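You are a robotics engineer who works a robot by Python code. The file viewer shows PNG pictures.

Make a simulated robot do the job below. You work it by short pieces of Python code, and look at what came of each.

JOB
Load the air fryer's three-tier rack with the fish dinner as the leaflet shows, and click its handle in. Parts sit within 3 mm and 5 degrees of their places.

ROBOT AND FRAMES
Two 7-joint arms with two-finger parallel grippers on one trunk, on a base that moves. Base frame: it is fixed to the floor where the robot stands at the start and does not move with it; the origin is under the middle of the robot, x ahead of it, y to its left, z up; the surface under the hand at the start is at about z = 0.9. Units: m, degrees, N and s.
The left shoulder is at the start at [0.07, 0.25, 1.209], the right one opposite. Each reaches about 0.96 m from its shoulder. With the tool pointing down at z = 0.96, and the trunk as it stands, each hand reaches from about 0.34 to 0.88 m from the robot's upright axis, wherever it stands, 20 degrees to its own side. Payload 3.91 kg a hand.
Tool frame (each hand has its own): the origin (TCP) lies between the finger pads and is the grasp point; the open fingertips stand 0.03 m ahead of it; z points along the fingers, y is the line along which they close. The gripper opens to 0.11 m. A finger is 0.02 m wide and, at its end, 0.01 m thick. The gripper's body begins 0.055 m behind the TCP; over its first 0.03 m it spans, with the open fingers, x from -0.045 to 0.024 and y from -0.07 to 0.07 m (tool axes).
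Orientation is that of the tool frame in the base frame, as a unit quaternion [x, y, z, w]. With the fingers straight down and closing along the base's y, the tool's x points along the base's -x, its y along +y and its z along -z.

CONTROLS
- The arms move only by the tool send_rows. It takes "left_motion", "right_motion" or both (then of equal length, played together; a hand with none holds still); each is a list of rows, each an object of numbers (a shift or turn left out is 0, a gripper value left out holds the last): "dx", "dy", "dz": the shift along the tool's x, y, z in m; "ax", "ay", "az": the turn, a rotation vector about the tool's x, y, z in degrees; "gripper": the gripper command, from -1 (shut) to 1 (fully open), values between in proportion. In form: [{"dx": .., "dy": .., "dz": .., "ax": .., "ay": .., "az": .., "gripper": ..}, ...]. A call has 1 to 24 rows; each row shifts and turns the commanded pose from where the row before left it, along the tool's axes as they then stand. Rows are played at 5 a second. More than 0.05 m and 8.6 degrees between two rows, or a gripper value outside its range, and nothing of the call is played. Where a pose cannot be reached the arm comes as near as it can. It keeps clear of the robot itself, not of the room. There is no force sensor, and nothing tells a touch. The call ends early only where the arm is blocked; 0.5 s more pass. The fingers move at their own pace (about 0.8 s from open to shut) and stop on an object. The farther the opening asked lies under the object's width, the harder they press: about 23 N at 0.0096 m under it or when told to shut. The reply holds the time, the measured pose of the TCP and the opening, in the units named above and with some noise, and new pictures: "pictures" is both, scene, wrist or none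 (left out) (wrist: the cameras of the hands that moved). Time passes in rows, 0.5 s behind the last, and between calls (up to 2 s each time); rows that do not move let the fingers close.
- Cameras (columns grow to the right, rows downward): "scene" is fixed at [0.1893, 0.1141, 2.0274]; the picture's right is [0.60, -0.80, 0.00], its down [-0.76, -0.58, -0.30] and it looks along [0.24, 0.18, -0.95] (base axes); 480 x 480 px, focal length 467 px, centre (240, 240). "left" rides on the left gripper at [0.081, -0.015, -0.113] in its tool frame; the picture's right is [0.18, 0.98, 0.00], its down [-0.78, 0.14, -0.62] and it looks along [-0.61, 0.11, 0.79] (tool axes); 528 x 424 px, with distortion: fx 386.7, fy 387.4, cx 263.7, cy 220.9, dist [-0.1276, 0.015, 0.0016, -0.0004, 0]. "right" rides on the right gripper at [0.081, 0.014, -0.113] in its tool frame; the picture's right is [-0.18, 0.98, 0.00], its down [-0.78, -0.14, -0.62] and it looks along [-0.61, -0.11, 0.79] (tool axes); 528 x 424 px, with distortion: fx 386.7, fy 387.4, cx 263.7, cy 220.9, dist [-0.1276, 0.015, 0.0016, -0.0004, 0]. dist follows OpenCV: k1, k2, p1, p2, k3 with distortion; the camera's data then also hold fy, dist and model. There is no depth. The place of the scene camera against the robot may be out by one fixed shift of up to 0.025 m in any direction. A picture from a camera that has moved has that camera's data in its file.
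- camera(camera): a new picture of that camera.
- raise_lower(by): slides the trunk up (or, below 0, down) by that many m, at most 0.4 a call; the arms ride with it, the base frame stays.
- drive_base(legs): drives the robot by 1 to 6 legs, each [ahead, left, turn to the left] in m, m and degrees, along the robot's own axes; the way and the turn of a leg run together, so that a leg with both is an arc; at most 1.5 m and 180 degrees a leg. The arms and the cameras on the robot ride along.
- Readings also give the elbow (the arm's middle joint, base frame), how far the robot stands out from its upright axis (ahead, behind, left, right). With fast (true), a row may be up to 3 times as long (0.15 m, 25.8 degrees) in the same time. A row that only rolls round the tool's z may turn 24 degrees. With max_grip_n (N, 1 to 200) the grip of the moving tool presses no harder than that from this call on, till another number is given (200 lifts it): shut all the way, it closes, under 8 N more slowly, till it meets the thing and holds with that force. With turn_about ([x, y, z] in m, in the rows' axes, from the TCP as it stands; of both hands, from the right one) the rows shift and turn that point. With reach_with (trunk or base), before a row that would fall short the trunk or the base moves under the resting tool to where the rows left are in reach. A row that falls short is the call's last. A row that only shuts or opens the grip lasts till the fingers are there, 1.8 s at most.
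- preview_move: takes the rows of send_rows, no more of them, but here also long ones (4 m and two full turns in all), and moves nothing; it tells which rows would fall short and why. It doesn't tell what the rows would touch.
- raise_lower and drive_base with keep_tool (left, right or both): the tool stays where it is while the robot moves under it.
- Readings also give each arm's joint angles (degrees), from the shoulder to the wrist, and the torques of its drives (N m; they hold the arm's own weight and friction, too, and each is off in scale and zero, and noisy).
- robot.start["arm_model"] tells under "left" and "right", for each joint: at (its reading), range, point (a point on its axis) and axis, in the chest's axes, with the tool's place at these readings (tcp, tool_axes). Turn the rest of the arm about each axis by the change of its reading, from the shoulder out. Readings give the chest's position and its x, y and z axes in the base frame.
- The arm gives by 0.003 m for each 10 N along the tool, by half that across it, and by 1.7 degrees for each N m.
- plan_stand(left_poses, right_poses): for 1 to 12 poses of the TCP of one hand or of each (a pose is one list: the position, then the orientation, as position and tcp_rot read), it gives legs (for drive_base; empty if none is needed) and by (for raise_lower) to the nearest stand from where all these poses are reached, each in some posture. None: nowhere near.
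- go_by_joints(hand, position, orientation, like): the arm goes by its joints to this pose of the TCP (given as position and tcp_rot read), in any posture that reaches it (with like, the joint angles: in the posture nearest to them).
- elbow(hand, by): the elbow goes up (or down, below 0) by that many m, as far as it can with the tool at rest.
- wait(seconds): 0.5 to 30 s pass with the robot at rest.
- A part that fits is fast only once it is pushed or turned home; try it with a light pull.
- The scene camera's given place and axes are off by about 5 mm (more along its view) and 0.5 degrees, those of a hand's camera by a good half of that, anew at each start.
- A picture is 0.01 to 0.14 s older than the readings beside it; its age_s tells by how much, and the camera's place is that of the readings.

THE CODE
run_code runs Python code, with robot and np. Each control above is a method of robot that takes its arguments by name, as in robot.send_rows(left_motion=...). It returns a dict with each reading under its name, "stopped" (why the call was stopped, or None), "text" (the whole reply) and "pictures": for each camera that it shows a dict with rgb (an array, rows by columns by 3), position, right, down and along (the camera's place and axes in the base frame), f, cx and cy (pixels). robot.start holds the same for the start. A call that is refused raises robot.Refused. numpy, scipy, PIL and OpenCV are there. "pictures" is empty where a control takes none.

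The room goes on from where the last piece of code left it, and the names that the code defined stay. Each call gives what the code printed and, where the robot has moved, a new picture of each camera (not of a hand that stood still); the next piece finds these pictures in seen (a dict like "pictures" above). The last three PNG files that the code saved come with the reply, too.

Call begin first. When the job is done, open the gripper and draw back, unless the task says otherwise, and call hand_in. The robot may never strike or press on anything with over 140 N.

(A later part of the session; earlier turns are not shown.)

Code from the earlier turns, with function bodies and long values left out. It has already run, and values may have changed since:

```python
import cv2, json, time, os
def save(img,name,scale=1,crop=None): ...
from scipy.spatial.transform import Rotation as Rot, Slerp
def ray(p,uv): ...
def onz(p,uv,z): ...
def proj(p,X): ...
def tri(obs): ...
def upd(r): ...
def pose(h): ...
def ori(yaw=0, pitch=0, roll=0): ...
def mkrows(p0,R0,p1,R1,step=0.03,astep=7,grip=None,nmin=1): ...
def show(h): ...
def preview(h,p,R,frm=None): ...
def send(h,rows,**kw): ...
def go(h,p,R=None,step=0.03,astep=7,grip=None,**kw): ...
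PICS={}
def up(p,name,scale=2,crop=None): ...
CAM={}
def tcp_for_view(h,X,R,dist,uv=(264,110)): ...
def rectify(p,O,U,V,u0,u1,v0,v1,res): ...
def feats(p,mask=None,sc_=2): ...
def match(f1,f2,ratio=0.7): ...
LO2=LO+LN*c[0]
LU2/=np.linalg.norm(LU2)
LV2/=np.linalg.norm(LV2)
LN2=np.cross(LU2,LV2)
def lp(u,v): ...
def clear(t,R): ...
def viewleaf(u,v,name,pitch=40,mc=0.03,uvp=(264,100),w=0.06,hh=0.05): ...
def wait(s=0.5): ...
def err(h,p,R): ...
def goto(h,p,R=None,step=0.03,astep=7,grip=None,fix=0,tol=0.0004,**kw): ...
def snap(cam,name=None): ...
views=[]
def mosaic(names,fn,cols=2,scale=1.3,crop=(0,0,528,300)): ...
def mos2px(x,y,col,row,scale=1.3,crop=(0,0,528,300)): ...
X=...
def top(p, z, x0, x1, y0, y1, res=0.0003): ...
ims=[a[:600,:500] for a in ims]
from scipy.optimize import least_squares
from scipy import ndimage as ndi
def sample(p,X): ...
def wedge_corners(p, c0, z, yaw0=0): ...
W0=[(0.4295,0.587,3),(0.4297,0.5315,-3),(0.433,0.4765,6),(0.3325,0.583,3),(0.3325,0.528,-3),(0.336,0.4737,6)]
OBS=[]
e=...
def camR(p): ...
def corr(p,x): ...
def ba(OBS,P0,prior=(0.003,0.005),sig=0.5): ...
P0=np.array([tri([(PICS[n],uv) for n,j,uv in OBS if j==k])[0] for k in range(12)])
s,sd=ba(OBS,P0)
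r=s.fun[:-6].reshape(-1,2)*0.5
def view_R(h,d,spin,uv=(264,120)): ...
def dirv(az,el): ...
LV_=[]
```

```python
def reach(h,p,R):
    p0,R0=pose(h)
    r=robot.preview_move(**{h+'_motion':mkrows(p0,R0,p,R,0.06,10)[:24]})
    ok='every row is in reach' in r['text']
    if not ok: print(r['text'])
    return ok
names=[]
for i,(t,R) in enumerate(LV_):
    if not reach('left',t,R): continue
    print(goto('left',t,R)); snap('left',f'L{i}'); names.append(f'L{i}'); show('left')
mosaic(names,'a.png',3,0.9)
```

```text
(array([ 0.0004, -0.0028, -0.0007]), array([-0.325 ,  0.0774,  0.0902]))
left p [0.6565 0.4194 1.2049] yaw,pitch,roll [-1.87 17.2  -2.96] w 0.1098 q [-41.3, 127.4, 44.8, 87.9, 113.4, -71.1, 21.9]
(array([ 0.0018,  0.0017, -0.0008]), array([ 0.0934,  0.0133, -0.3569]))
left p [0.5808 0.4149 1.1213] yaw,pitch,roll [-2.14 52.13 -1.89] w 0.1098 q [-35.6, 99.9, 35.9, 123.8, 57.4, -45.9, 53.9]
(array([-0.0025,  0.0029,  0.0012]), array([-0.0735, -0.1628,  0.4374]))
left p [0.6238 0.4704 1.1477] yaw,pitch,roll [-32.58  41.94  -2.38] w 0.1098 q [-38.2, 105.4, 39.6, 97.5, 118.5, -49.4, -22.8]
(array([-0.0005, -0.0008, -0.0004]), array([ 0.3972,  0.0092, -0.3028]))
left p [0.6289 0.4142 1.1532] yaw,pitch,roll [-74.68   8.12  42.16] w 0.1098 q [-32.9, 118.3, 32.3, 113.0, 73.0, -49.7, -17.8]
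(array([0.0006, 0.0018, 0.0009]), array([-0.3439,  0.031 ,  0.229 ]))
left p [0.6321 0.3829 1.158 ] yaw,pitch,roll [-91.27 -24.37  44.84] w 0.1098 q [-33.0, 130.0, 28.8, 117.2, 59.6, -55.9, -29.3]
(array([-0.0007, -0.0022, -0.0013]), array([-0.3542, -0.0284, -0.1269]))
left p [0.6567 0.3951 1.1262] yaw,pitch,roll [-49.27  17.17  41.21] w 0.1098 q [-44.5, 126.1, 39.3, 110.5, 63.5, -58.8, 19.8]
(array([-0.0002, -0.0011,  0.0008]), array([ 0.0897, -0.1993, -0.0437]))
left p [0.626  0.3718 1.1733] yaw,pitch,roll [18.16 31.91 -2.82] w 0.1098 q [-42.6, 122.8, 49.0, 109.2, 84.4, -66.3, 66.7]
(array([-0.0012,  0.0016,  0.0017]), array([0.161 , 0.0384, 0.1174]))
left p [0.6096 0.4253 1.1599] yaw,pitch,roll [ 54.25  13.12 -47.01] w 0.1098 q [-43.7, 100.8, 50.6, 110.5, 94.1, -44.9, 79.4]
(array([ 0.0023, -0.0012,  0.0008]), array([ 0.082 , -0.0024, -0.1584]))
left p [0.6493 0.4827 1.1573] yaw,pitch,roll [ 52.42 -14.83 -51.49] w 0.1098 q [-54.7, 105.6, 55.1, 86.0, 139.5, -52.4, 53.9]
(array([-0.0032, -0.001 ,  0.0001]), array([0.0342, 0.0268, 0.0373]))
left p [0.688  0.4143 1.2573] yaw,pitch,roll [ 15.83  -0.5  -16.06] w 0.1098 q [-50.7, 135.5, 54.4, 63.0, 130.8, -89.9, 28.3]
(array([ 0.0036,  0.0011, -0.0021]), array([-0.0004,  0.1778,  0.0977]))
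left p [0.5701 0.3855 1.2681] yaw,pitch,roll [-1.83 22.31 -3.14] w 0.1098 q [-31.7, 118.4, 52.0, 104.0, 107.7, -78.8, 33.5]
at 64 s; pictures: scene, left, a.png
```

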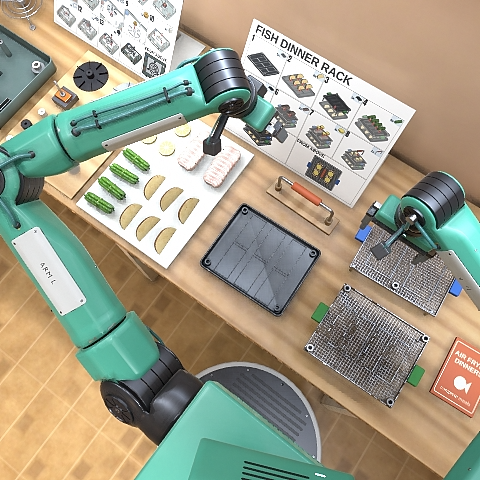

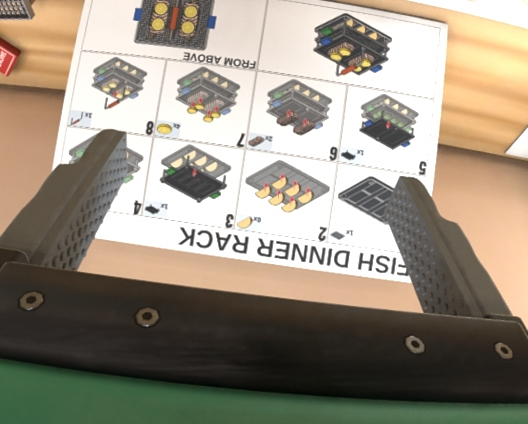

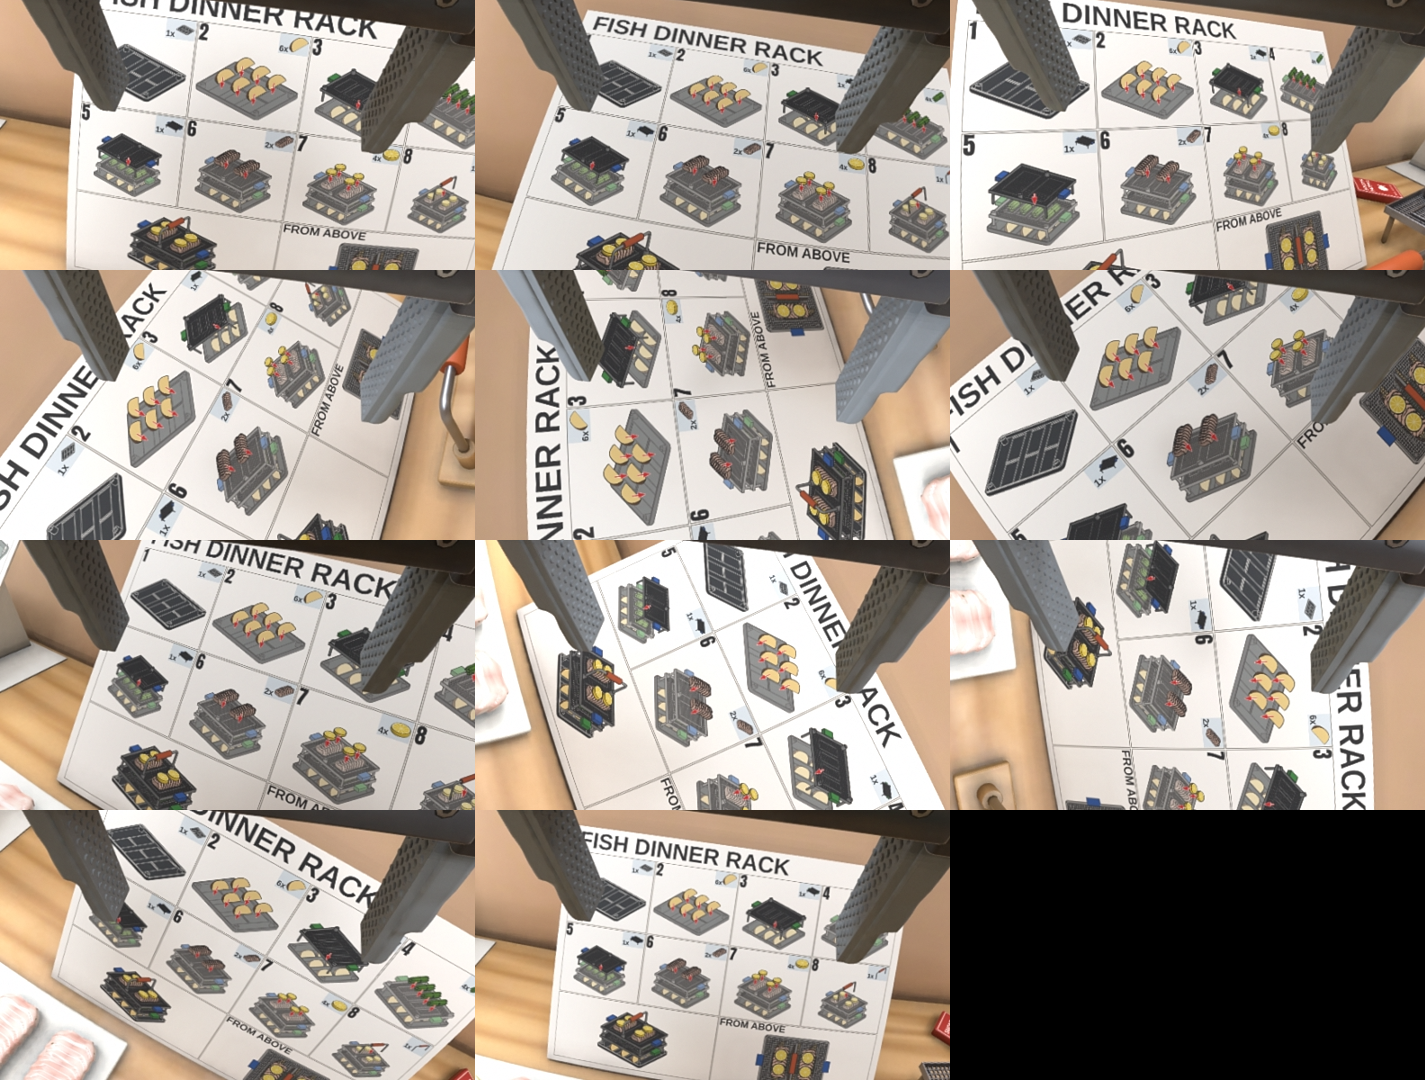

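```python
FM={}
m=np.full((424,528),255,np.uint8)
cv2.fillPoly(m,[np.array([(0,245),(50,160),(75,155),(100,122),(132,125),(134,185),(88,266),(420,305),(378,215),(395,170),(422,172),(445,210),(468,222),(528,305),(528,424),(0,424)])],0)
m[:3]=0;m[:,:3]=0;m[:,-3:]=0
FM['left']=m
m=np.full((424,528),255,np.uint8)
cv2.fillPoly(m,[np.array([(0,305),(60,215),(85,205),(105,165),(135,163),(152,210),(115,285),(435,245),(388,175),(390,118),(425,118),(448,148),(470,150),(528,230),(528,424),(0,424)])],0)
m[:3]=0;m[:,:3]=0;m[:,-3:]=0
FM['right']=m
RES=0.0005
def lrect(p,h):
    g=rectify(p,LO2,LU2,LV2,0,0.41,0,0.3,RES); q=dict(p); q['rgb']=FM[h]
    mk=rectify(q,LO2,LU2,LV2,0,0.41,0,0.3,RES)>250
    return cv2.GaussianBlur(cv2.cvtColor(g,cv2.COLOR_RGB2GRAY).astype(np.float32),(0,0),0.8),mk
def ltrack(ref,refm,pts,p,h,hw=14,sr=12):
    g,mk=lrect(p,h); out={}
    for j,(x,y) in enumerate(pts):
        if min(x,y)<hw+sr or x+hw+sr>=g.shape[1] or y+hw+sr>=g.shape[0]: continue
        if not mk[y-hw-6:y+hw+7,x-hw-6:x+hw+7].all() or not refm[y-hw:y+hw+1,x-hw:x+hw+1].all(): continue
        c=cv2.matchTemplate(g[y-hw-sr:y+hw+sr+1,x-hw-sr:x+hw+sr+1],ref[y-hw:y+hw+1,x-hw:x+hw+1],cv2.TM_CCOEFF_NORMED)
        iy,ix=np.unravel_index(c.argmax(),c.shape)
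        if c.max()<0.9 or not(0<ix<2*sr and 0<iy<2*sr): continue
        dx=0.5*(c[iy,ix-1]-c[iy,ix+1])/(c[iy,ix-1]-2*c[iy,ix]+c[iy,ix+1]); dy=0.5*(c[iy-1,ix]-c[iy+1,ix])/(c[iy-1,ix]-2*c[iy,ix]+c[iy+1,ix])
        out[j]=proj(p,lp((x+ix-sr+dx)*RES,0.3-(y+iy-sr+dy)*RES))[0]
    return out
ref,refm=lrect(PICS['L10'],'left')
lpts=cv2.goodFeaturesToTrack(ref,260,0.02,16,mask=cv2.erode(refm.astype(np.uint8),np.ones((41,41))),blockSize=11).reshape(-1,2).astype(int)
TR={n:ltrack(ref,refm,lpts,PICS[n],'left') for n in names}
print(len(lpts),{n:len(t) for n,t in TR.items()})
from scipy.sparse import lil_matrix
uv0=np.c_[lpts[:,0]*RES,0.3-lpts[:,1]*RES]
def lba(TR,sp=0.0005,sa=0.001,fixuv=None,intr=False):
    ns=list(TR); N=len(ns); M=len(uv0)
    idx={n:np.array(list(TR[n].keys())) for n in ns}; ob={n:np.array(list(TR[n].values())) for n in ns}
    def unpack(x): return x[:6],x[6:9],x[9:12],x[12:12+6*N].reshape(N,6),x[12+6*N:].reshape(M,2)
    def f(x):
        he,pl,it,dv,duv=unpack(x); uv=uv0+duv
        P=LO2+uv[:,:1]*LU2+uv[:,1:]*LV2+(pl[0]+pl[1]*(uv[:,:1]-0.2)+pl[2]*(uv[:,1:]-0.15))*LN2
        out=[]
        for i,n in enumerate(ns):
            q=corr(corr(PICS[n],he),dv[i])
            q['f']=q['f']*(1+it[0]);q['fy']=q['fy']*(1+it[0]);q['cx']=q['cx']+it[1]*387;q['cy']=q['cy']+it[2]*387
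            out.append(((proj(q,P[idx[n]])-ob[n])/0.15).ravel())
        return np.r_[np.concatenate(out),(dv[:,:3]/sp).ravel(),(dv[:,3:]/sa).ravel(),he[:3]/0.003,he[3:]/0.005,duv.ravel()/0.05,it/(0.01 if intr else 1e-6)]
    s=least_squares(f,np.zeros(12+6*N+2*M),x_scale=0.001,loss='soft_l1',max_nfev=25)
    sd=np.sqrt(np.diag(np.linalg.inv(s.jac.T@s.jac)))
    he,pl,it,dv,duv=unpack(s.x); no=sum(2*len(v) for v in idx.values())
    print('he mm',he[:3]*1000,'deg',np.degrees(he[3:]),'sd',sd[:3]*1000,np.degrees(sd[3:6]),'pl',pl,'intr',it*[1,387,387],sd[9:12]*[1,387,387],'rms px',np.std(s.fun[:no])*0.15)
    print(np.c_[dv[:,:3]*1000,np.degrees(dv[:,3:])].round(2))
    return he,pl,it,dv,duv
t0=time.time(); resL=lba(TR); print(time.time()-t0); resL2=lba(TR,intr=True)
```

```text
260 {'L0': 162, 'L1': 128, 'L2': 181, 'L3': 138, 'L4': 143, 'L5': 84, 'L6': 150, 'L7': 130, 'L8': 100, 'L9': 178, 'L10': 242}
he mm [-0.1016 -3.2459  5.9677] deg [0.1615 0.0513 0.0366] sd [0.3136 0.4539 1.3507] [0.0292 0.0389 0.0685] pl [-0.0084  0.0051  0.004 ] intr [-0. -0. -0.] [0.     0.0004 0.0004] rms px 0.06066389177260257
[[-0.01 -1.14  0.15  0.02  0.01 -0.05]
 [-0.45 -0.12  0.17 -0.04  0.03  0.04]
 [ 0.03  0.34 -0.06 -0.02  0.06 -0.05]
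 [ 0.62  0.5   0.14 -0.01  0.    0.03]
 [-0.66  0.1   0.   -0.01 -0.04  0.  ]
 [ 0.31 -0.18  0.26  0.   -0.05  0.01]
 [-0.31  0.21  0.85 -0.03  0.01 -0.04]
 [ 1.08 -0.25 -0.38  0.01 -0.02  0.01]
 [-0.46  0.34 -0.23  0.03 -0.02 -0.01]
 [-0.25 -0.02 -0.47  0.07  0.07  0.09]
 [ 0.8  -0.35 -0.12  0.   -0.01 -0.02]]
27.225753784179688
he mm [-0.4238 -3.5187  6.1525] deg [ 0.2366 -0.0355  0.0271] sd [0.3262 0.4678 1.3755] [0.0434 0.0429 0.0673] pl [-0.0086  0.0041  0.0047] intr [-0.0005 -1.0092 -0.8342] [0.0009 0.2401 0.3514] rms px 0.05925695759428514
[[-0.06 -1.17  0.15  0.01  0.01 -0.06]
 [-0.45 -0.15  0.2  -0.04  0.02  0.06]
 [ 0.1   0.3  -0.1  -0.03  0.05 -0.03]
 [ 0.71  0.61  0.12  0.01 -0.01  0.05]
 [-0.66  0.1  -0.02 -0.01 -0.04  0.01]
 [ 0.28 -0.15  0.23 -0.   -0.04  0.02]
 [-0.34  0.28  0.89 -0.02  0.   -0.05]
 [ 0.91 -0.18 -0.31  0.03  0.    0.01]
 [-0.49  0.32 -0.13  0.02 -0.02 -0.02]
 [-0.21 -0.1  -0.51  0.05  0.05  0.05]
 [ 0.74 -0.39 -0.15 -0.   -0.02 -0.03]]
at 64 s; pictures: none, as the robot has not moved
```

```python
HE={'left':resL[0].copy(),'right':np.zeros(6)}
def cp(p):
    if isinstance(p,str): p=PICS[p]
    return corr(p,HE[p['hand']]) if 'hand' in p else p
def camtool(h):
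    # nominal camera pose in tool frame, averaged over settled pictures
    ps=[p for n,p in PICS.items() if p.get('hand')==h]
    out=dict(CAM[h])
    for k in ('right','down','along'): out[k]=np.mean([p['tcp'][1].inv().apply(p[k]) for p in ps],0)
    pp=np.array([p['tcp'][1].inv().apply(p['position']-p['tcp'][0]) for p in ps]); out['position']=pp.mean(0); print(pp.mean(0),pp.std(0))
    U,_,Vt=np.linalg.svd(camR(out)); out['right'],out['down'],out['along']=(U@Vt).T
    return out
CAM['left']=camtool('left'); print(CAM['left'])
CT={'left':corr(CAM['left'],HE['left'])}; print(CT['left'])
def overlay(p,pts=(),lines=(),scale=4,crop=(0,0,528,300),flip=True,pts2=(),lines2=()):
    x0,y0,x1,y1=[int(v) for v in crop]
    im=cv2.resize(np.ascontiguousarray(p['rgb'][y0:y1,x0:x1]),None,fx=scale,fy=scale,interpolation=cv2.INTER_CUBIC)
    T=lambda uv:(((np.atleast_2d(uv)-[x0,y0]+0.5)*scale-0.5)*16).astype(np.int32)
    for P,L,col in ((pts,lines,(255,0,0)),(pts2,lines2,(0,255,255))):
        for u in P: cv2.circle(im,tuple(int(v) for v in T(u)[0]),32,col,-1,cv2.LINE_AA,4)
        for l in L: cv2.polylines(im,[T(l)],False,col,1,cv2.LINE_AA,4)
    return im[::-1,::-1] if flip else im
F=np.array([[x,y,0.03] for y in (-0.0549,0.0549) for x in (-0.01,0.01)])
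p=PICS['L1']
a=overlay(p,proj(CT['left'],F),pts2=proj(CAM['left'],F),scale=7,crop=(60,100,160,220))
b=overlay(p,proj(CT['left'],F),pts2=proj(CAM['left'],F),scale=7,crop=(360,140,460,260))
save(np.hstack([b,a]),'a.png')
```

```text
[ 0.0805 -0.0148 -0.1141] [0.0011 0.0013 0.0008]
{'position': array([ 0.0805, -0.0148, -0.1141]), 'right': array([0.1782, 0.984 , 0.0007]), 'down': array([-0.7753,  0.1408, -0.6156]), 'along': array([-0.6059,  0.1092,  0.788 ]), 'f': 386.7, 'fy': 387.4, 'cx': 263.7, 'cy': 220.9, 'dist': array([-0.1276,  0.015 ,  0.0016, -0.0004,  0.    ])}
{'position': array([ 0.0794, -0.0147, -0.1074]), 'right': array([ 0.1783,  0.984 , -0.0004]), 'down': array([-0.7772,  0.1405, -0.6134]), 'along': array([-0.6035,  0.1097,  0.7898]), 'f': 386.7, 'fy': 387.4, 'cx': 263.7, 'cy': 220.9, 'dist': array([-0.1276,  0.015 ,  0.0016, -0.0004,  0.    ])}
at 64 s; pictures: a.png
```

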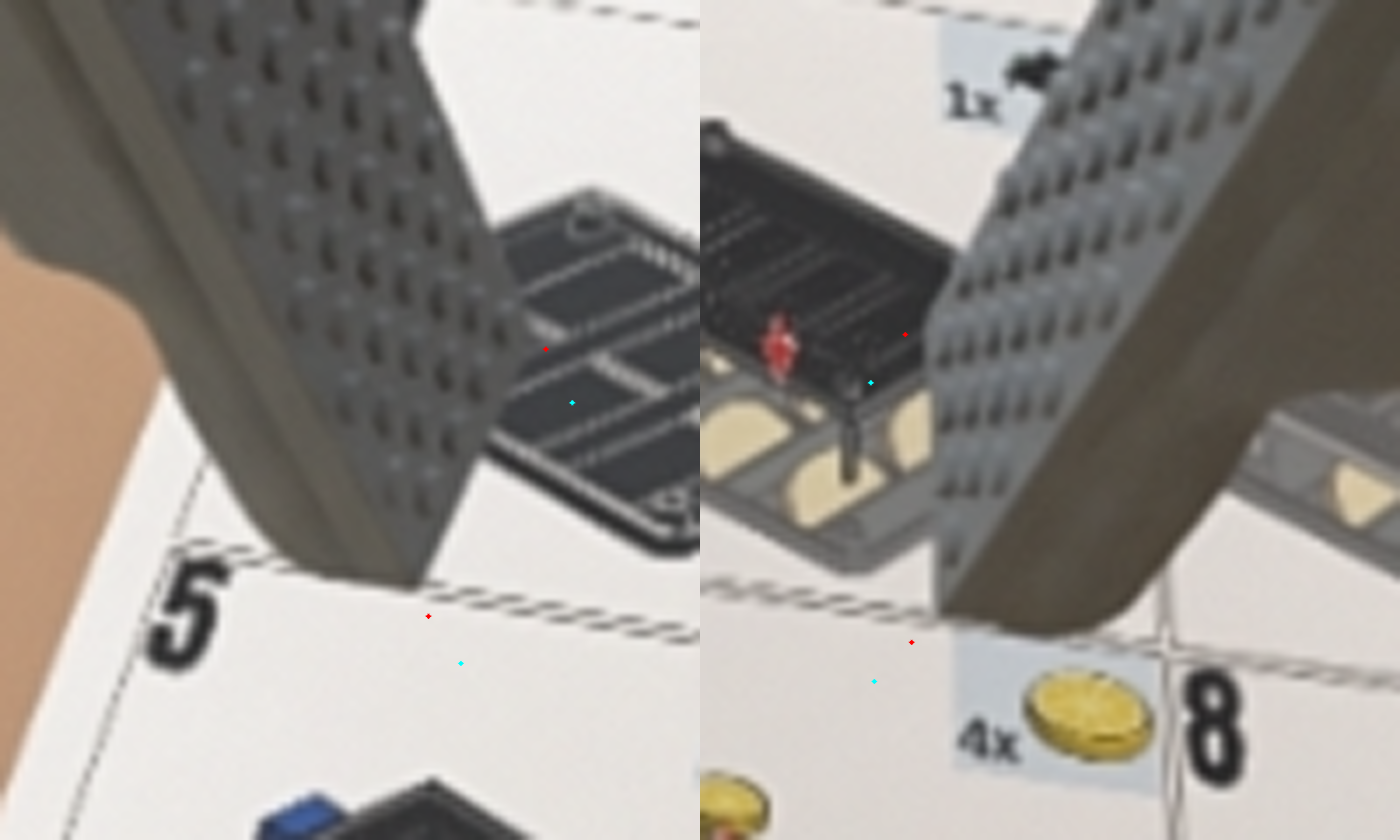

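```python
allv=[(f'c{i}',)+views[i] for i in range(6)]+[(f'L{i}',)+LV_[i] for i in range(11)]
for k,(n,t,R) in enumerate(allv):
    p=PICS[n]; tp,tR=p['tcp']
    Rc=Rot.from_matrix(camR(p)@camR(CAM['left']).T); pc=p['position']-Rc.apply(CAM['left']['position'])
    s_=''
    if n[0]=='L':
        dv=resL[3][int(n[1:])]; q=corr(p,dv); Rq=Rot.from_matrix(camR(q)@camR(CAM['left']).T); pq=q['position']-Rq.apply(CAM['left']['position'])
        s_=f' true-cam {((pq-pc)*1000).round(1)}'
    print(n,'tcp-cam',((tp-pc)*1000).round(1),np.degrees((tR*Rc.inv()).as_rotvec()).round(2),' tcp-target',((tp-t)*1000).round(1),s_)
for uv,y in (((460-1-(416+.5)/7+.5,260-1-(590+.5)/7+.5),0.0549),((460-1-(533+.5)/7+.5,260-1-(345+.5)/7+.5),0.0549),((160-1-(940-700+.5)/7+.5,220-1-(613+.5)/7+.5),-0.0549),((160-1-(925-700+.5)/7+.5,220-1-(330+.5)/7+.5),-0.0549)):
    d=ray(CT['left'],uv)[0]; o=CT['left']['position']; print(uv,o+d*(y-o[1])/d[1], o+d*(0.03-o[2])/d[2])
```

```text
c0 tcp-cam [ 1.5 -1.  -1.3] [-0.06 -0.03  0.03]  tcp-target [-1.2  2.7  0.8] 
c1 tcp-cam [-0.2 -1.4 -0. ] [ 0.09 -0.03  0.04]  tcp-target [ 0.  -0.9 -2.5] 
c2 tcp-cam [0.2 0.4 0.6] [ 0.1  -0.05  0.01]  tcp-target [0.6 0.2 3. ] 
c3 tcp-cam [ 1.2 -0.9 -1. ] [-0.02 -0.02  0.15]  tcp-target [ 0.8 -0.8 -1.3] 
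c4 tcp-cam [-0.  -1.5  0.5] [ 0.07  0.02 -0.04]  tcp-target [-2.3 -0.7  0.2] 
c5 tcp-cam [-0.8 -1.1  0.3] [-0.2   0.12  0.06]  tcp-target [ 1.1  0.  -0.8] 
L0 tcp-cam [-0.7 -0.1 -1.6] [-0.03 -0.12 -0.03]  tcp-target [-0.4  2.8  0.7]  true-cam [-0.6 -0.2 -1. ]
L1 tcp-cam [-1.8 -0.  -0. ] [ 0.01  0.04 -0.01]  tcp-target [-1.8 -1.7  0.8]  true-cam [ 0.2 -0.4  0. ]
L2 tcp-cam [0.4 0.2 0.8] [-0.09  0.1  -0.04]  tcp-target [ 2.5 -2.9 -1.2]  true-cam [0.1 0.2 0.4]
L3 tcp-cam [-1.1 -0.9 -0.3] [0.02 0.1  0.01]  tcp-target [0.5 0.8 0.4]  true-cam [ 0.4 -0.2  0.7]
L4 tcp-cam [-2.5 -1.2 -2.8] [ 0.1   0.07 -0.12]  tcp-target [-0.6 -1.8 -0.9]  true-cam [-0.6 -0.  -0.5]
L5 tcp-cam [-0.8 -0.5 -0.2] [ 0.15  0.02 -0.07]  tcp-target [0.7 2.2 1.3]  true-cam [ 0.3  0.2 -0.1]
L6 tcp-cam [ 0.8  1.2 -0.6] [ 0.06 -0.07  0.01]  tcp-target [ 0.2  1.1 -0.8]  true-cam [ 0.9  0.1 -0. ]
L7 tcp-cam [-1.1  1.  -2.7] [-0.01 -0.04 -0.08]  tcp-target [ 1.2 -1.6 -1.7]  true-cam [-0.9  0.  -0.7]
L8 tcp-cam [-1.1  2.  -1. ] [-0.09  0.03  0.07]  tcp-target [-2.3  1.2 -0.8]  true-cam [0.2 0.2 0.5]
L9 tcp-cam [-0.9 -0.4 -0.9] [ 0.03  0.03 -0.02]  tcp-target [ 3.2  1.  -0.1]  true-cam [-0.4 -0.2  0.3]
L10 tcp-cam [-1.5  0.  -0.4] [-0.06 -0.12 -0.03]  tcp-target [-3.6 -1.1  2.1]  true-cam [-0.4  0.7 -0.3]
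(400.0, 175.14285714285714) [0.0099 0.0549 0.0273] [0.0085 0.0563 0.03  ]
(383.2857142857143, 210.14285714285714) [-0.009   0.0549  0.0283] [-0.0101  0.0558  0.03  ]
(125.14285714285714, 131.85714285714286) [ 0.0108 -0.0549  0.0246] [ 0.008  -0.0566  0.03  ]
(127.28571428571428, 172.28571428571428) [-0.0078 -0.0549  0.0259] [-0.0105 -0.0561  0.03  ]
at 64 s; pictures: none, as the robot has not moved
```

```python
he,pl,it,dv,duv=resL
uvr=uv0+duv
LP=LO2+uvr[:,:1]*LU2+uvr[:,1:]*LV2+(pl[0]+pl[1]*(uvr[:,:1]-0.2)+pl[2]*(uvr[:,1:]-0.15))*LN2
def tcp_from_cam(q,ct):
    Rc=Rot.from_matrix(camR(q)@camR(ct).T); return q['position']-Rc.apply(ct['position']),Rc
def pnp_leaf(p):
    tr=ltrack(ref,refm,lpts,p,p['hand']); j=np.array(list(tr)); uv=np.array(list(tr.values())); q=cp(p)
    s=least_squares(lambda x:(proj(corr(q,x),LP[j])-uv).ravel(),np.zeros(6),loss='soft_l1',f_scale=0.15,x_scale=0.001)
    return corr(q,s.x)
def rel(h,d=(0,0,0),rv=(0,0,0),R=None,n=None,step=0.02,grip=None,**kw):
    if R is None: R=pose(h)[1]
    R1=Rot.from_rotvec(np.radians(rv))*R
    return send(h,mkrows(np.zeros(3),R,np.array(d,float),R1,step,7,grip,n or 1),**kw)
goto('left',[0.62,0.42,1.13],ori(0,20))
R=ori(0,20); cmd=np.zeros(3); log=[]
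for d in [(0,0,0),(0,0,0),(0.001,0,0),(0.001,0,0),(0,0.002,0),(0,-0.001,0),(0,0,-0.001),(0,0,-0.002),(-0.002,0,0),(0,0,0.003),(0,0.02,0),(0,-0.02,0),(0,0,-0.03),(0,0,0.03),(-0.03,0,0),(0.03,0,0),(0,0,0)]:
    rel('left',d,R=R); cmd=cmd+d; wait(0.5); p=snap('left')
    pt,Rt=tcp_from_cam(pnp_leaf(p),CT['left']); pc,Rc=tcp_from_cam(cp(p),CT['left'])
    b=np.array([0.62,0.42,1.13])+cmd
    print((cmd*1000).round(1),'true',((pt-b)*1000).round(1),'cam',((pc-b)*1000).round(1),'read',((p['tcp'][0]-b)*1000).round(1),'| ang true',np.degrees((Rt*R.inv()).as_rotvec()).round(2),'cam',np.degrees((Rc*R.inv()).as_rotvec()).round(2),'read',np.degrees((p['tcp'][1]*R.inv()).as_rotvec()).round(2))
```

```text
[0. 0. 0.] true [2.4 1.1 0.3] cam [ 2.3  0.8 -0.9] read [2.4 0.6 0.6] | ang true [-0.15  0.22 -0.25] cam [-0.17  0.22 -0.17] read [-0.19  0.3  -0.27]
[0. 0. 0.] true [2.4 1.1 0.3] cam [ 2.3  0.8 -0.9] read [2.4 0.6 0.6] | ang true [-0.16  0.22 -0.25] cam [-0.17  0.22 -0.17] read [-0.19  0.3  -0.27]
[1. 0. 0.] true [2.6 0.8 1. ] cam [2.3 1.9 0.2] read [2.6 0.7 0.1] | ang true [-0.14  0.23 -0.23] cam [-0.15  0.22 -0.18] read [-0.19  0.3  -0.27]
[2. 0. 0.] true [2.7 0.6 0.6] cam [ 4.   0.7 -0.6] read [2.  0.1 1.1] | ang true [-0.17  0.26 -0.26] cam [-0.19  0.16 -0.29] read [-0.19  0.3  -0.27]
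[2. 2. 0.] true [2.6 0.5 0.6] cam [ 1.9  0.5 -1.1] read [2. 0. 0.] | ang true [-0.16  0.24 -0.24] cam [-0.15  0.32 -0.24] read [-0.19  0.3  -0.27]
[2. 1. 0.] true [ 2.1 -0.   1.2] cam [3.2 0.1 1.2] read [ 1.4 -0.8  1.2] | ang true [-0.14  0.23 -0.23] cam [-0.1   0.2  -0.28] read [-0.19  0.3  -0.27]
[ 2.  1. -1.] true [2.  0.1 1.1] cam [ 3.   0.6 -0.3] read [ 1.3 -0.4  1.3] | ang true [-0.14  0.22 -0.22] cam [-0.2   0.25 -0.17] read [-0.19  0.3  -0.27]
[ 2.  1. -3.] true [1.8 0.1 1.8] cam [2.  1.  1.7] read [ 1.3 -0.1  1.8] | ang true [-0.15  0.27 -0.24] cam [-0.14  0.18 -0.28] read [-0.19  0.3  -0.27]
[ 0.  1. -3.] true [2.  0.2 1.4] cam [2.  0.6 1.3] read [ 0.3 -0.2  2.2] | ang true [-0.14  0.24 -0.22] cam [-0.1   0.12 -0.23] read [-0.19  0.3  -0.27]
[0. 1. 0.] true [ 2.7 -0.1  2.6] cam [ 4.  -0.2  2. ] read [ 1.1 -1.   2.6] | ang true [-0.15  0.23 -0.23] cam [-0.11  0.21 -0.19] read [-0.19  0.3  -0.27]
[ 0. 21.  0.] true [ 1.4 -0.3  1.1] cam [2.2 0.  1.6] read [ 1.2 -1.   1.5] | ang true [-0.18  0.22 -0.25] cam [-0.14  0.17 -0.14] read [-0.19  0.3  -0.27]
[0. 1. 0.] true [ 3.2 -0.8  0.7] cam [ 4.7 -0.7 -0.3] read [ 2.7 -1.1  0. ] | ang true [-0.13  0.21 -0.23] cam [-0.07  0.21 -0.23] read [-0.19  0.3  -0.27]
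[  0.   1. -30.] true [ 2.  -1.2  2. ] cam [ 2.1 -1.7  1.9] read [ 1.4 -2.1  0.4] | ang true [-0.14  0.17 -0.21] cam [-0.23  0.29 -0.22] read [-0.19  0.3  -0.27]
[0. 1. 0.] true [ 2.3 -1.7  1.5] cam [ 2.2 -2.8 -0.6] read [ 2.2 -3.3  0. ] | ang true [-0.15  0.22 -0.24] cam [-0.21  0.15 -0.19] read [-0.19  0.3  -0.27]
[-30.   1.   0.] true [ 2.2 -1.4  3.3] cam [ 2.1 -0.7  1.7] read [ 2.2 -1.7  2.5] | ang true [-0.16  0.2  -0.22] cam [-0.13  0.24 -0.28] read [-0.19  0.3  -0.27]
[0. 1. 0.] true [ 3.1 -1.2  1.5] cam [ 2.9 -1.7  2.2] read [ 2.4 -1.5  1. ] | ang true [0.11 0.06 0.22] cam [0.06 0.07 0.25] read [0.07 0.08 0.25]
[0. 1. 0.] true [ 2.9 -1.4  1.1] cam [ 2.7 -1.8  1.7] read [ 2.7 -3.   1.9] | ang true [0.13 0.05 0.24] cam [0.06 0.08 0.25] read [0.07 0.19 0.25]
at 85 s; pictures: scene, left
```

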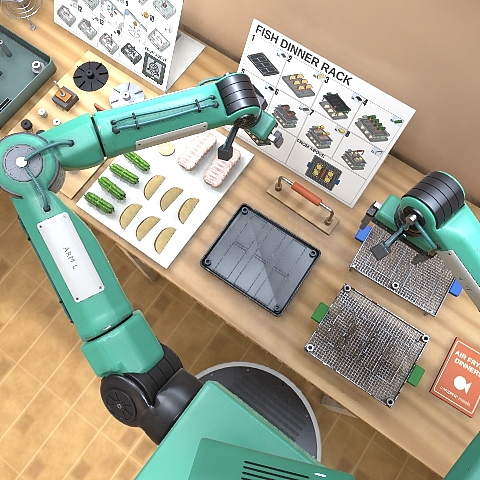

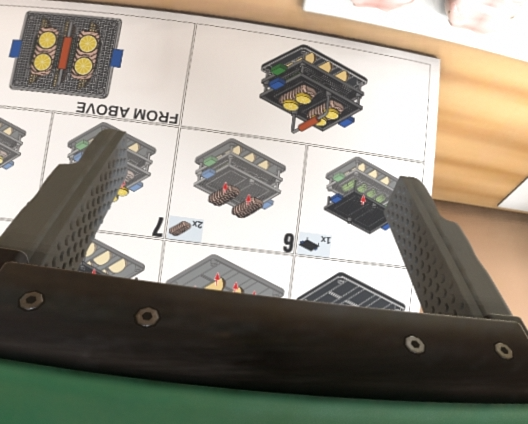

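```python
def look(h,X,yaw,pit,d,name,uv=(264,120)):
    R=ori(yaw,pit); t=tcp_for_view(h,X,R,d,uv)
    assert t[2]>0.99 and clear(t,R)[0]>0.04 or t[1]<0.03,(t,clear(t,R))
    if not reach(h,t,R): return None
    goto(h,t,R); show(h); return snap(h,name)
T0=(0.452,0.26,0.91)
look('left',T0,0,-20,0.34,'t0'); look('left',T0,0,10,0.32,'t1'); look('left',T0,-45,-5,0.34,'t2'); look('left',T0,-90,0,0.33,'t3')
mosaic(['t0','t1','t2','t3'],'a.png',2,1.5)
```

```text
left p [0.4691 0.2556 1.1149] yaw,pitch,roll [ -0.04 -20.04  -0.24] w 0.1098 q [-47.9, 134.8, 48.7, 111.4, 129.8, -85.4, 48.9]
left p [0.3765 0.2507 1.0788] yaw,pitch,roll [-0.47 10.21  0.16] w 0.1098 q [-35.9, 123.2, 43.0, 144.4, 96.7, -67.5, 76.3]
left p [0.4242 0.2794 1.1108] yaw,pitch,roll [-44.82  -5.19  -0.03] w 0.1098 q [-39.6, 125.4, 47.0, 128.2, 113.5, -80.1, 15.0]
left p [0.4417 0.306  1.0987] yaw,pitch,roll [-89.68   0.08  -0.08] w 0.1098 q [-43.4, 117.8, 49.9, 126.9, 107.5, -80.4, -33.8]
at 95 s; pictures: scene, left, a.png
```

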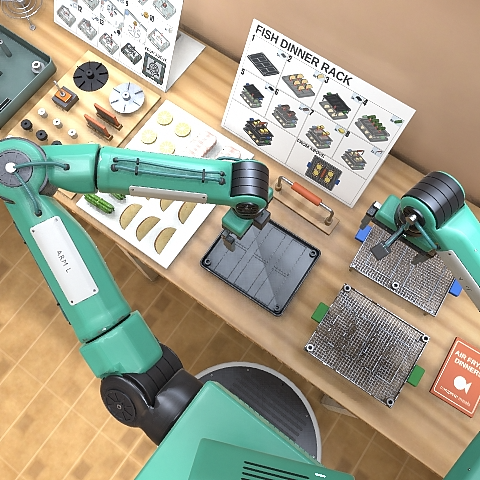

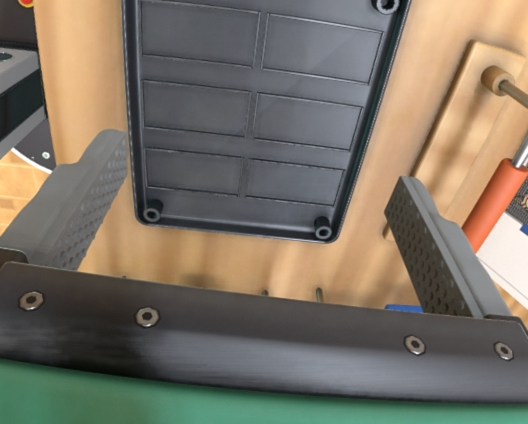

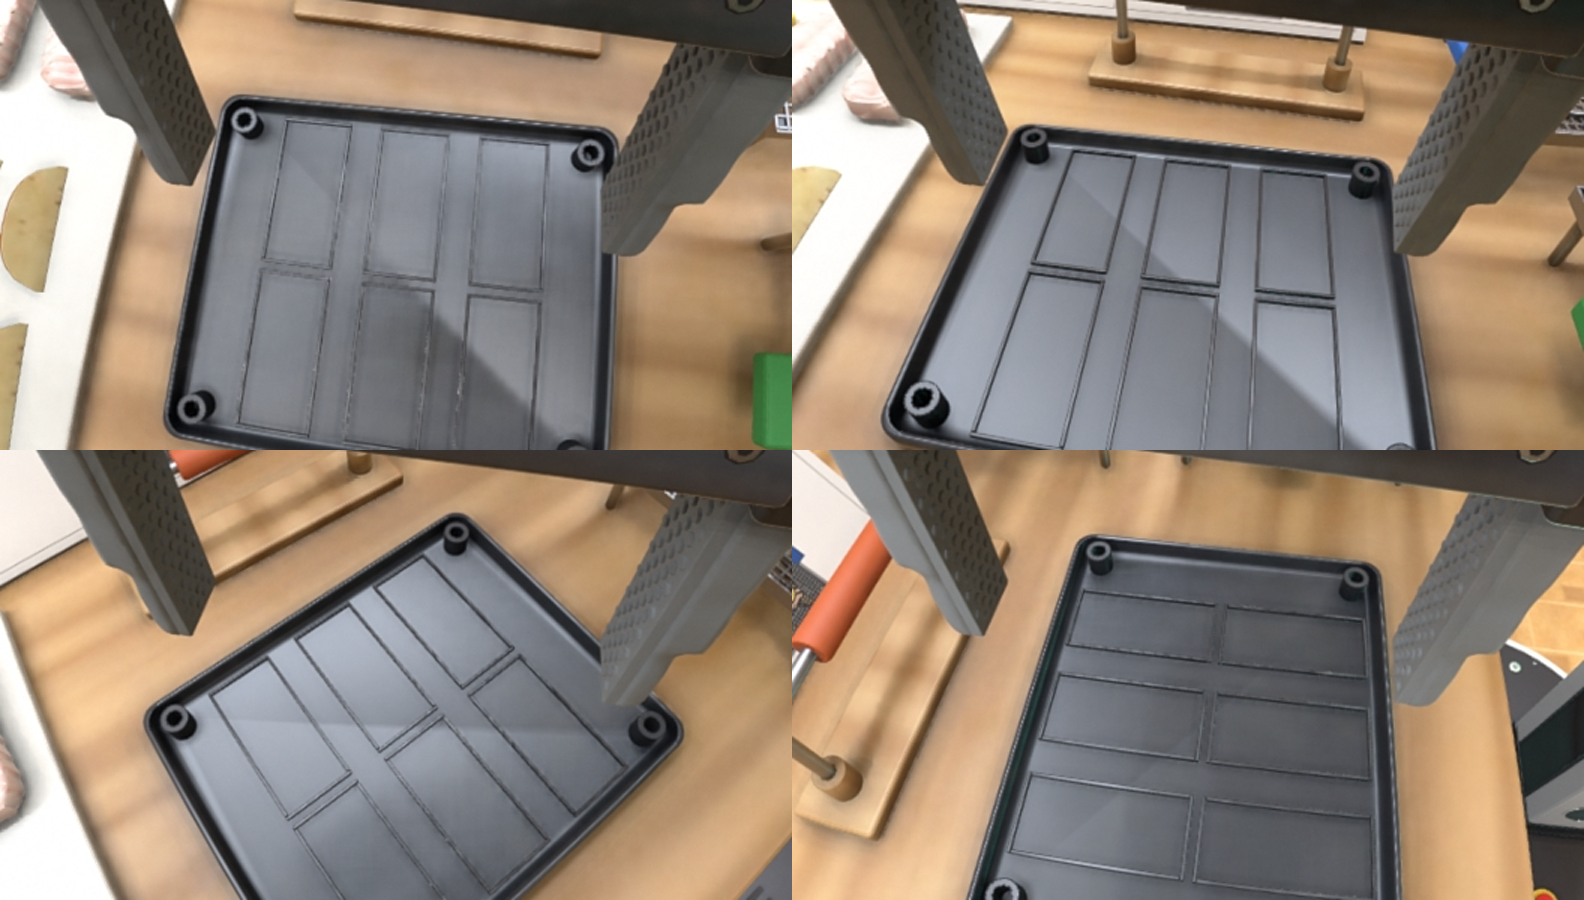

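```python
def M(n,x,y,col,row,scale=1.5,crop=(0,0,528,300)): return (cp(n),mos2px(x,y,col,row,scale,crop))
for nm,o in dict(sFL=[M('t0',244,120,0,0),M('t1',1034,139,1,0),M('t2',175,718,0,1),M('t3',1003,893,1,1)],
  sFR=[M('t0',590,154,0,0),M('t1',1365,172,1,0),M('t2',456,530,0,1),M('t3',1099,551,1,1)],
  sNR=[M('t2',649,723,0,1),M('t3',1357,578,1,1)],sNL=[M('t0',192,409,0,0),M('t1',924,400,1,0)],
  bFL=[M('t0',287,121,0,0),M('t1',1073,152,1,0),M('t2',211,697,0,1),M('t3',1013,852,1,1)],
  bFR=[M('t0',549,146,0,0),M('t1',1325,175,1,0),M('t2',424,556,0,1),M('t3',1082,592,1,1)],
  bm=[M('t0',363,272,0,0),M('t1',1143,277,1,0),M('t2',382,751,0,1),M('t3',1199,759,1,1)]).items():
    print(nm,*tri(o))
ims=[top(cp(f't{i}'),0.909,0.34,0.57,0.13,0.39,0.00035)[:650,:740] for i in range(4)]
save(np.vstack([np.hstack(ims[:2]),np.hstack(ims[2:])]),'a.png')
```

```text
sFL [0.5174 0.3667 0.9192] [array([-0.3, -1. ]), array([-0.1,  0.6]), array([-0.4, -0.3]), array([ 1.3, -0.6])]
sFR [0.5275 0.1644 0.9205] [array([ 0.7, -0.1]), array([-0.6,  0.2]), array([-0.4, -1.5]), array([1.1, 1. ])]
sNR [0.3655 0.1608 0.9265] [array([ 0.1, -1.6]), array([0.8, 1.1])]
sNL [0.354  0.3588 0.9172] [array([-0.5, -0. ]), array([0.6, 0.1])]
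bFL [0.5245 0.3456 0.9042] [array([ 0.3, -1.3]), array([ 0.2, -0. ]), array([-0.4, -0.4]), array([2.2, 0.8])]
bFR [0.5338 0.1859 0.9044] [array([1.3, 0.2]), array([ 0.1, -1.5]), array([0.4, 0.3]), array([0.2, 1.6])]
bm [0.4422 0.2811 0.906 ] [array([-0.5, -1.8]), array([0.4, 0. ]), array([ 0.7, -0.2]), array([1.4, 0.5])]
at 95 s; pictures: a.png
```

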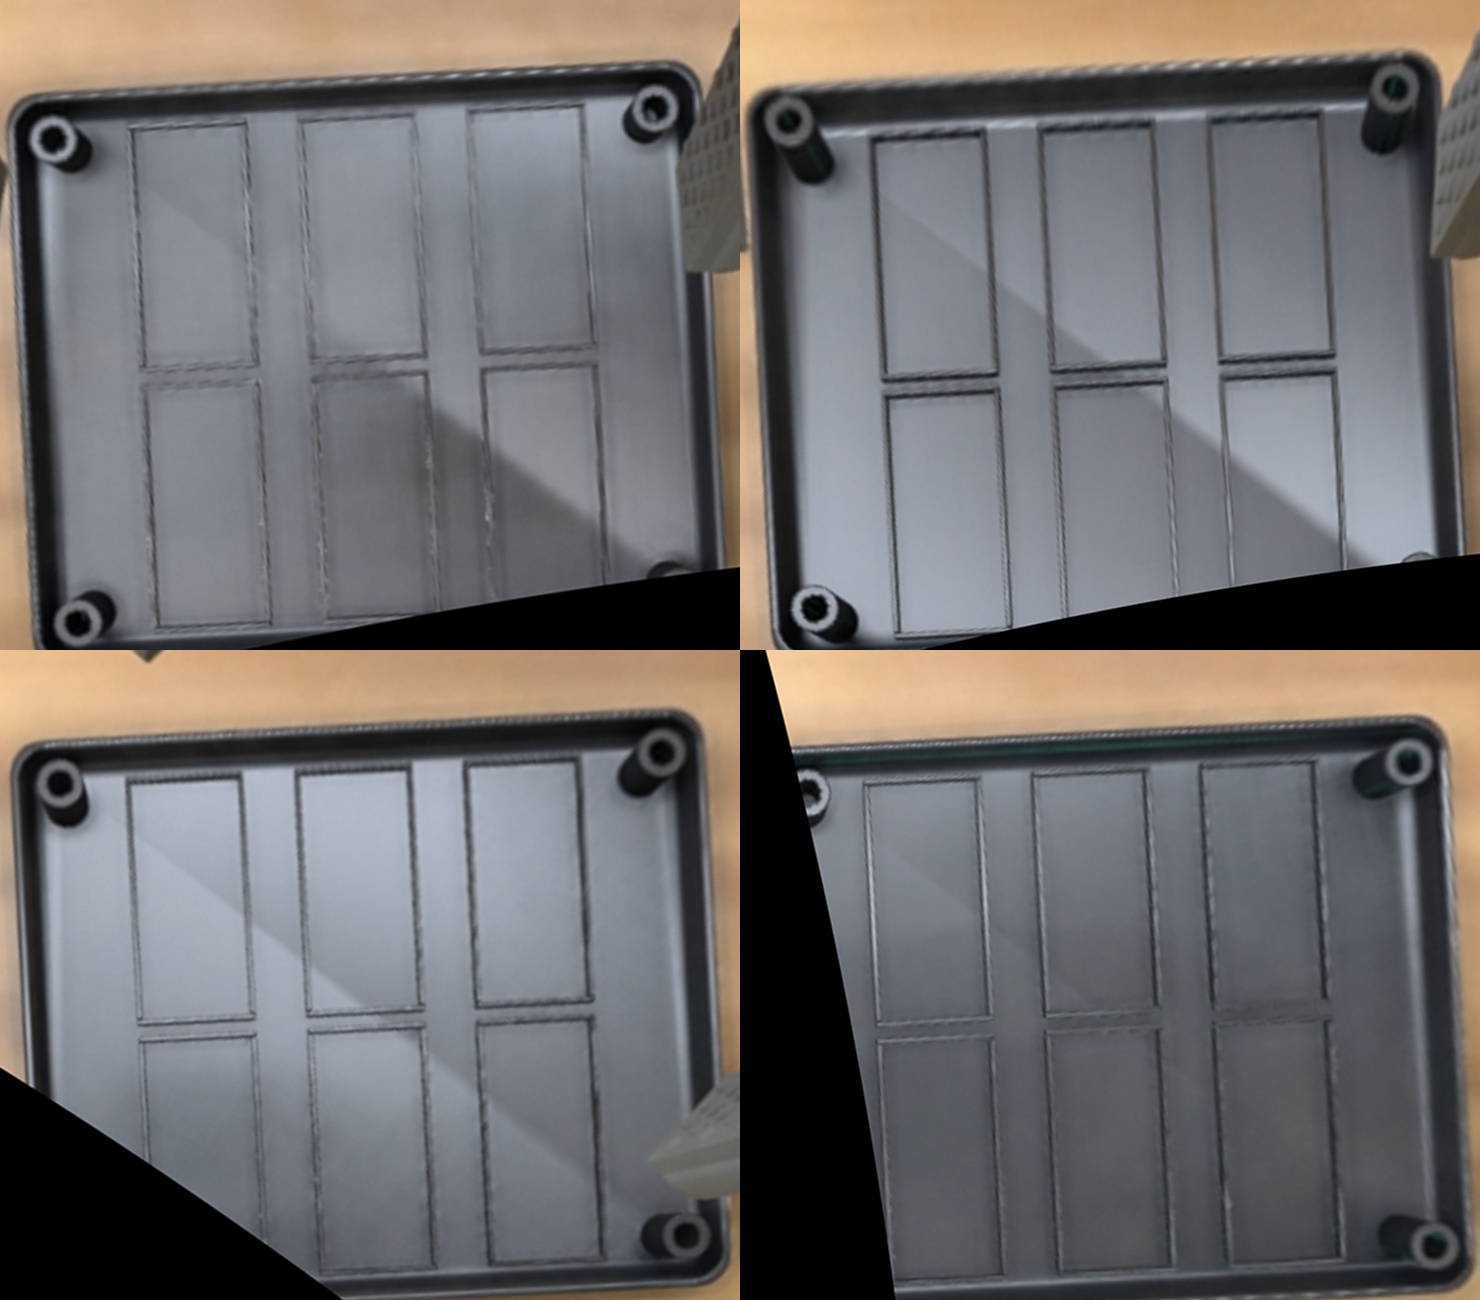

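```python
def r2X(x,y): return np.array([0.52-y*0.0004,0.63-x*0.0004,0.9223])
for nm,o in dict(apex=[('c3',208,230),('c5',170,230),('c1',187,230),('c2',198,230)],edge=[('c3',244,230),('c5',247,230),('c1',249,230),('c2',250,230)],skin=[('c3',169,230),('c2',174,230),('c1',172,230)]).items():
    print(nm,*tri([(cp(n),proj(PICS[n],r2X(x,y))[0]) for n,x,y in o]))
goto('left',[0.43,0.45,1.05],ori(0,0))
R=ori(0,25); t=tcp_for_view('left',(0.43,0.49,0.915),R,0.2,(264,100)); print(t)
if reach('left',t,R): 
    goto('left',t,R); p=snap('left','w_side'); show('left'); up(p,'a.png',3,(60,0,460,280))
```

```text
apex [0.4255 0.5521 0.9302] [array([-1. , -2.4]), array([ 5. , -1.8]), array([-0.9,  4. ]), array([2.1, 1.7])]
edge [0.4279 0.5313 0.9129] [array([-1.1,  0.7]), array([-0.3, -0.7]), array([0.3, 1. ]), array([ 0.6, -0.9])]
skin [0.4282 0.5619 0.912 ] [array([-0.7,  0.1]), array([ 0.5, -0.8]), array([-0.8,  0.9])]
[0.4097 0.4923 0.9864]
left p [0.4084 0.4953 0.9836] yaw,pitch,roll [-0.05 24.82  0.25] w 0.1098 q [-38.9, 65.5, 41.6, 131.1, 65.3, -79.5, 23.5]
at 100 s; pictures: scene, left, a.png
```

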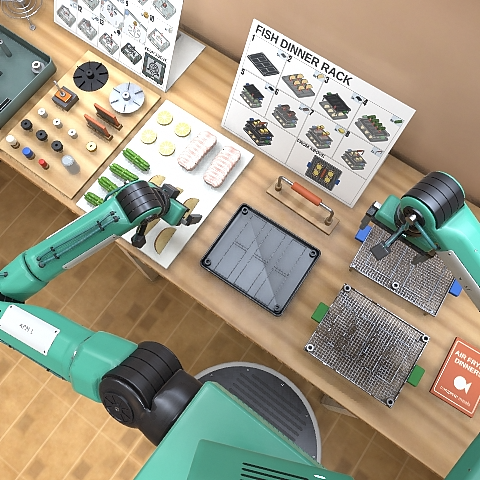

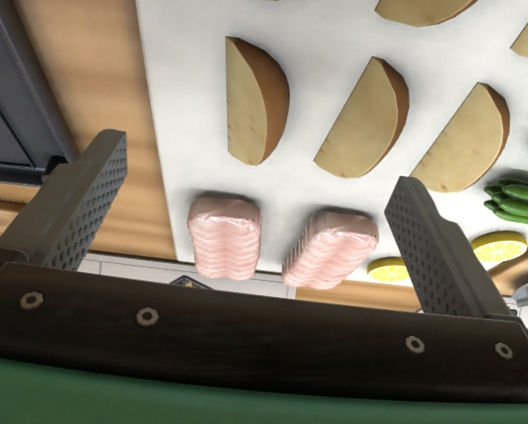

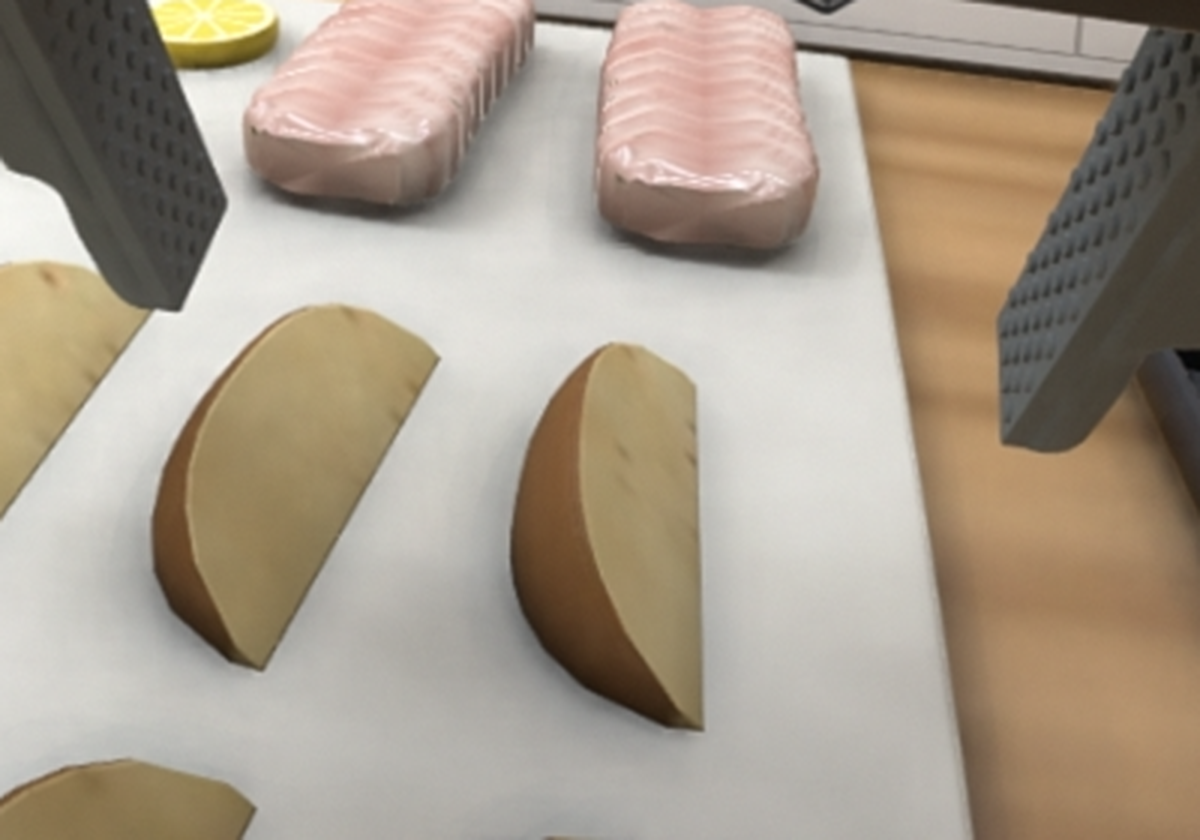

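```python
def ba2(OBS,P0,sp=0.0007,sa=0.001,sig=0.3,model=None):
    ns=sorted(set(o[0] for o in OBS)); N=len(ns); base={n:cp(n) for n in ns}
    J={n:np.array([j for m_,j,uv in OBS if m_==n]) for n in ns}; UV={n:np.array([uv for m_,j,uv in OBS if m_==n]) for n in ns}
    mdl=model or (lambda x:x.reshape(-1,3))
    def f(x):
        dv=x[:6*N].reshape(N,6); P=mdl(x[6*N:])
        return np.r_[np.concatenate([((proj(corr(base[n],dv[i]),P[J[n]])-UV[n])/sig).ravel() for i,n in enumerate(ns)]),(dv[:,:3]/sp).ravel(),(dv[:,3:]/sa).ravel()]
    s=least_squares(f,np.r_[np.zeros(6*N),np.ravel(P0)],x_scale=0.001,loss='soft_l1')
    sd=np.sqrt(np.diag(np.linalg.pinv(s.jac.T@s.jac)))
    dv=s.x[:6*N].reshape(N,6)
    print('rms px',round(np.std(s.fun[:2*len(OBS)])*sig,3),'dv',{n:(dv[i,:3]*1000).round(1).tolist() for i,n in enumerate(ns)})
    return s.x[6*N:],sd[6*N:],{n:corr(base[n],dv[i]) for i,n in enumerate(ns)}
x,sd,_=ba2(OBS,P0); WC=x.reshape(6,2,3); print(WC.reshape(6,6),sd[:3]); print(np.linalg.norm(WC[:,1]-WC[:,0],axis=1))
WG=[]
for w in WC:
    c_=w.mean(0); d=w[1]-w[0]; WG.append((c_,np.degrees(np.arctan2(d[1],d[0])))); print(WG[-1])
```

```text
rms px 0.104 dv {'c0': [-0.1, 0.0, 0.8], 'c1': [0.7, -0.1, -0.5], 'c2': [0.7, -0.4, -0.0], 'c3': [0.7, 0.1, 1.0], 'c4': [-0.4, -0.2, -0.7], 'c5': [0.8, 0.2, -0.3]}
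[[0.3899 0.5843 0.9126 0.4672 0.5895 0.9129]
 [0.3897 0.5337 0.9127 0.4671 0.5294 0.9129]
 [0.3939 0.4722 0.9129 0.4713 0.4802 0.913 ]
 [0.2924 0.5813 0.9126 0.3699 0.5864 0.9128]
 [0.2921 0.5306 0.9123 0.3698 0.5264 0.9128]
 [0.2965 0.469  0.9129 0.3739 0.4769 0.9127]] [0.0004 0.0005 0.0014]
[0.0775 0.0775 0.0777 0.0776 0.0778 0.0778]
(array([0.4285, 0.5869, 0.9128]), np.float64(3.838624108355436))
(array([0.4284, 0.5315, 0.9128]), np.float64(-3.1637375190506645))
(array([0.4326, 0.4762, 0.913 ]), np.float64(5.878463971832662))
(array([0.3311, 0.5838, 0.9127]), np.float64(3.801173208110675))
(array([0.3309, 0.5285, 0.9125]), np.float64(-3.134998392828166))
(array([0.3352, 0.4729, 0.9128]), np.float64(5.896885827438401))
at 100 s; pictures: none, as the robot has not moved
```

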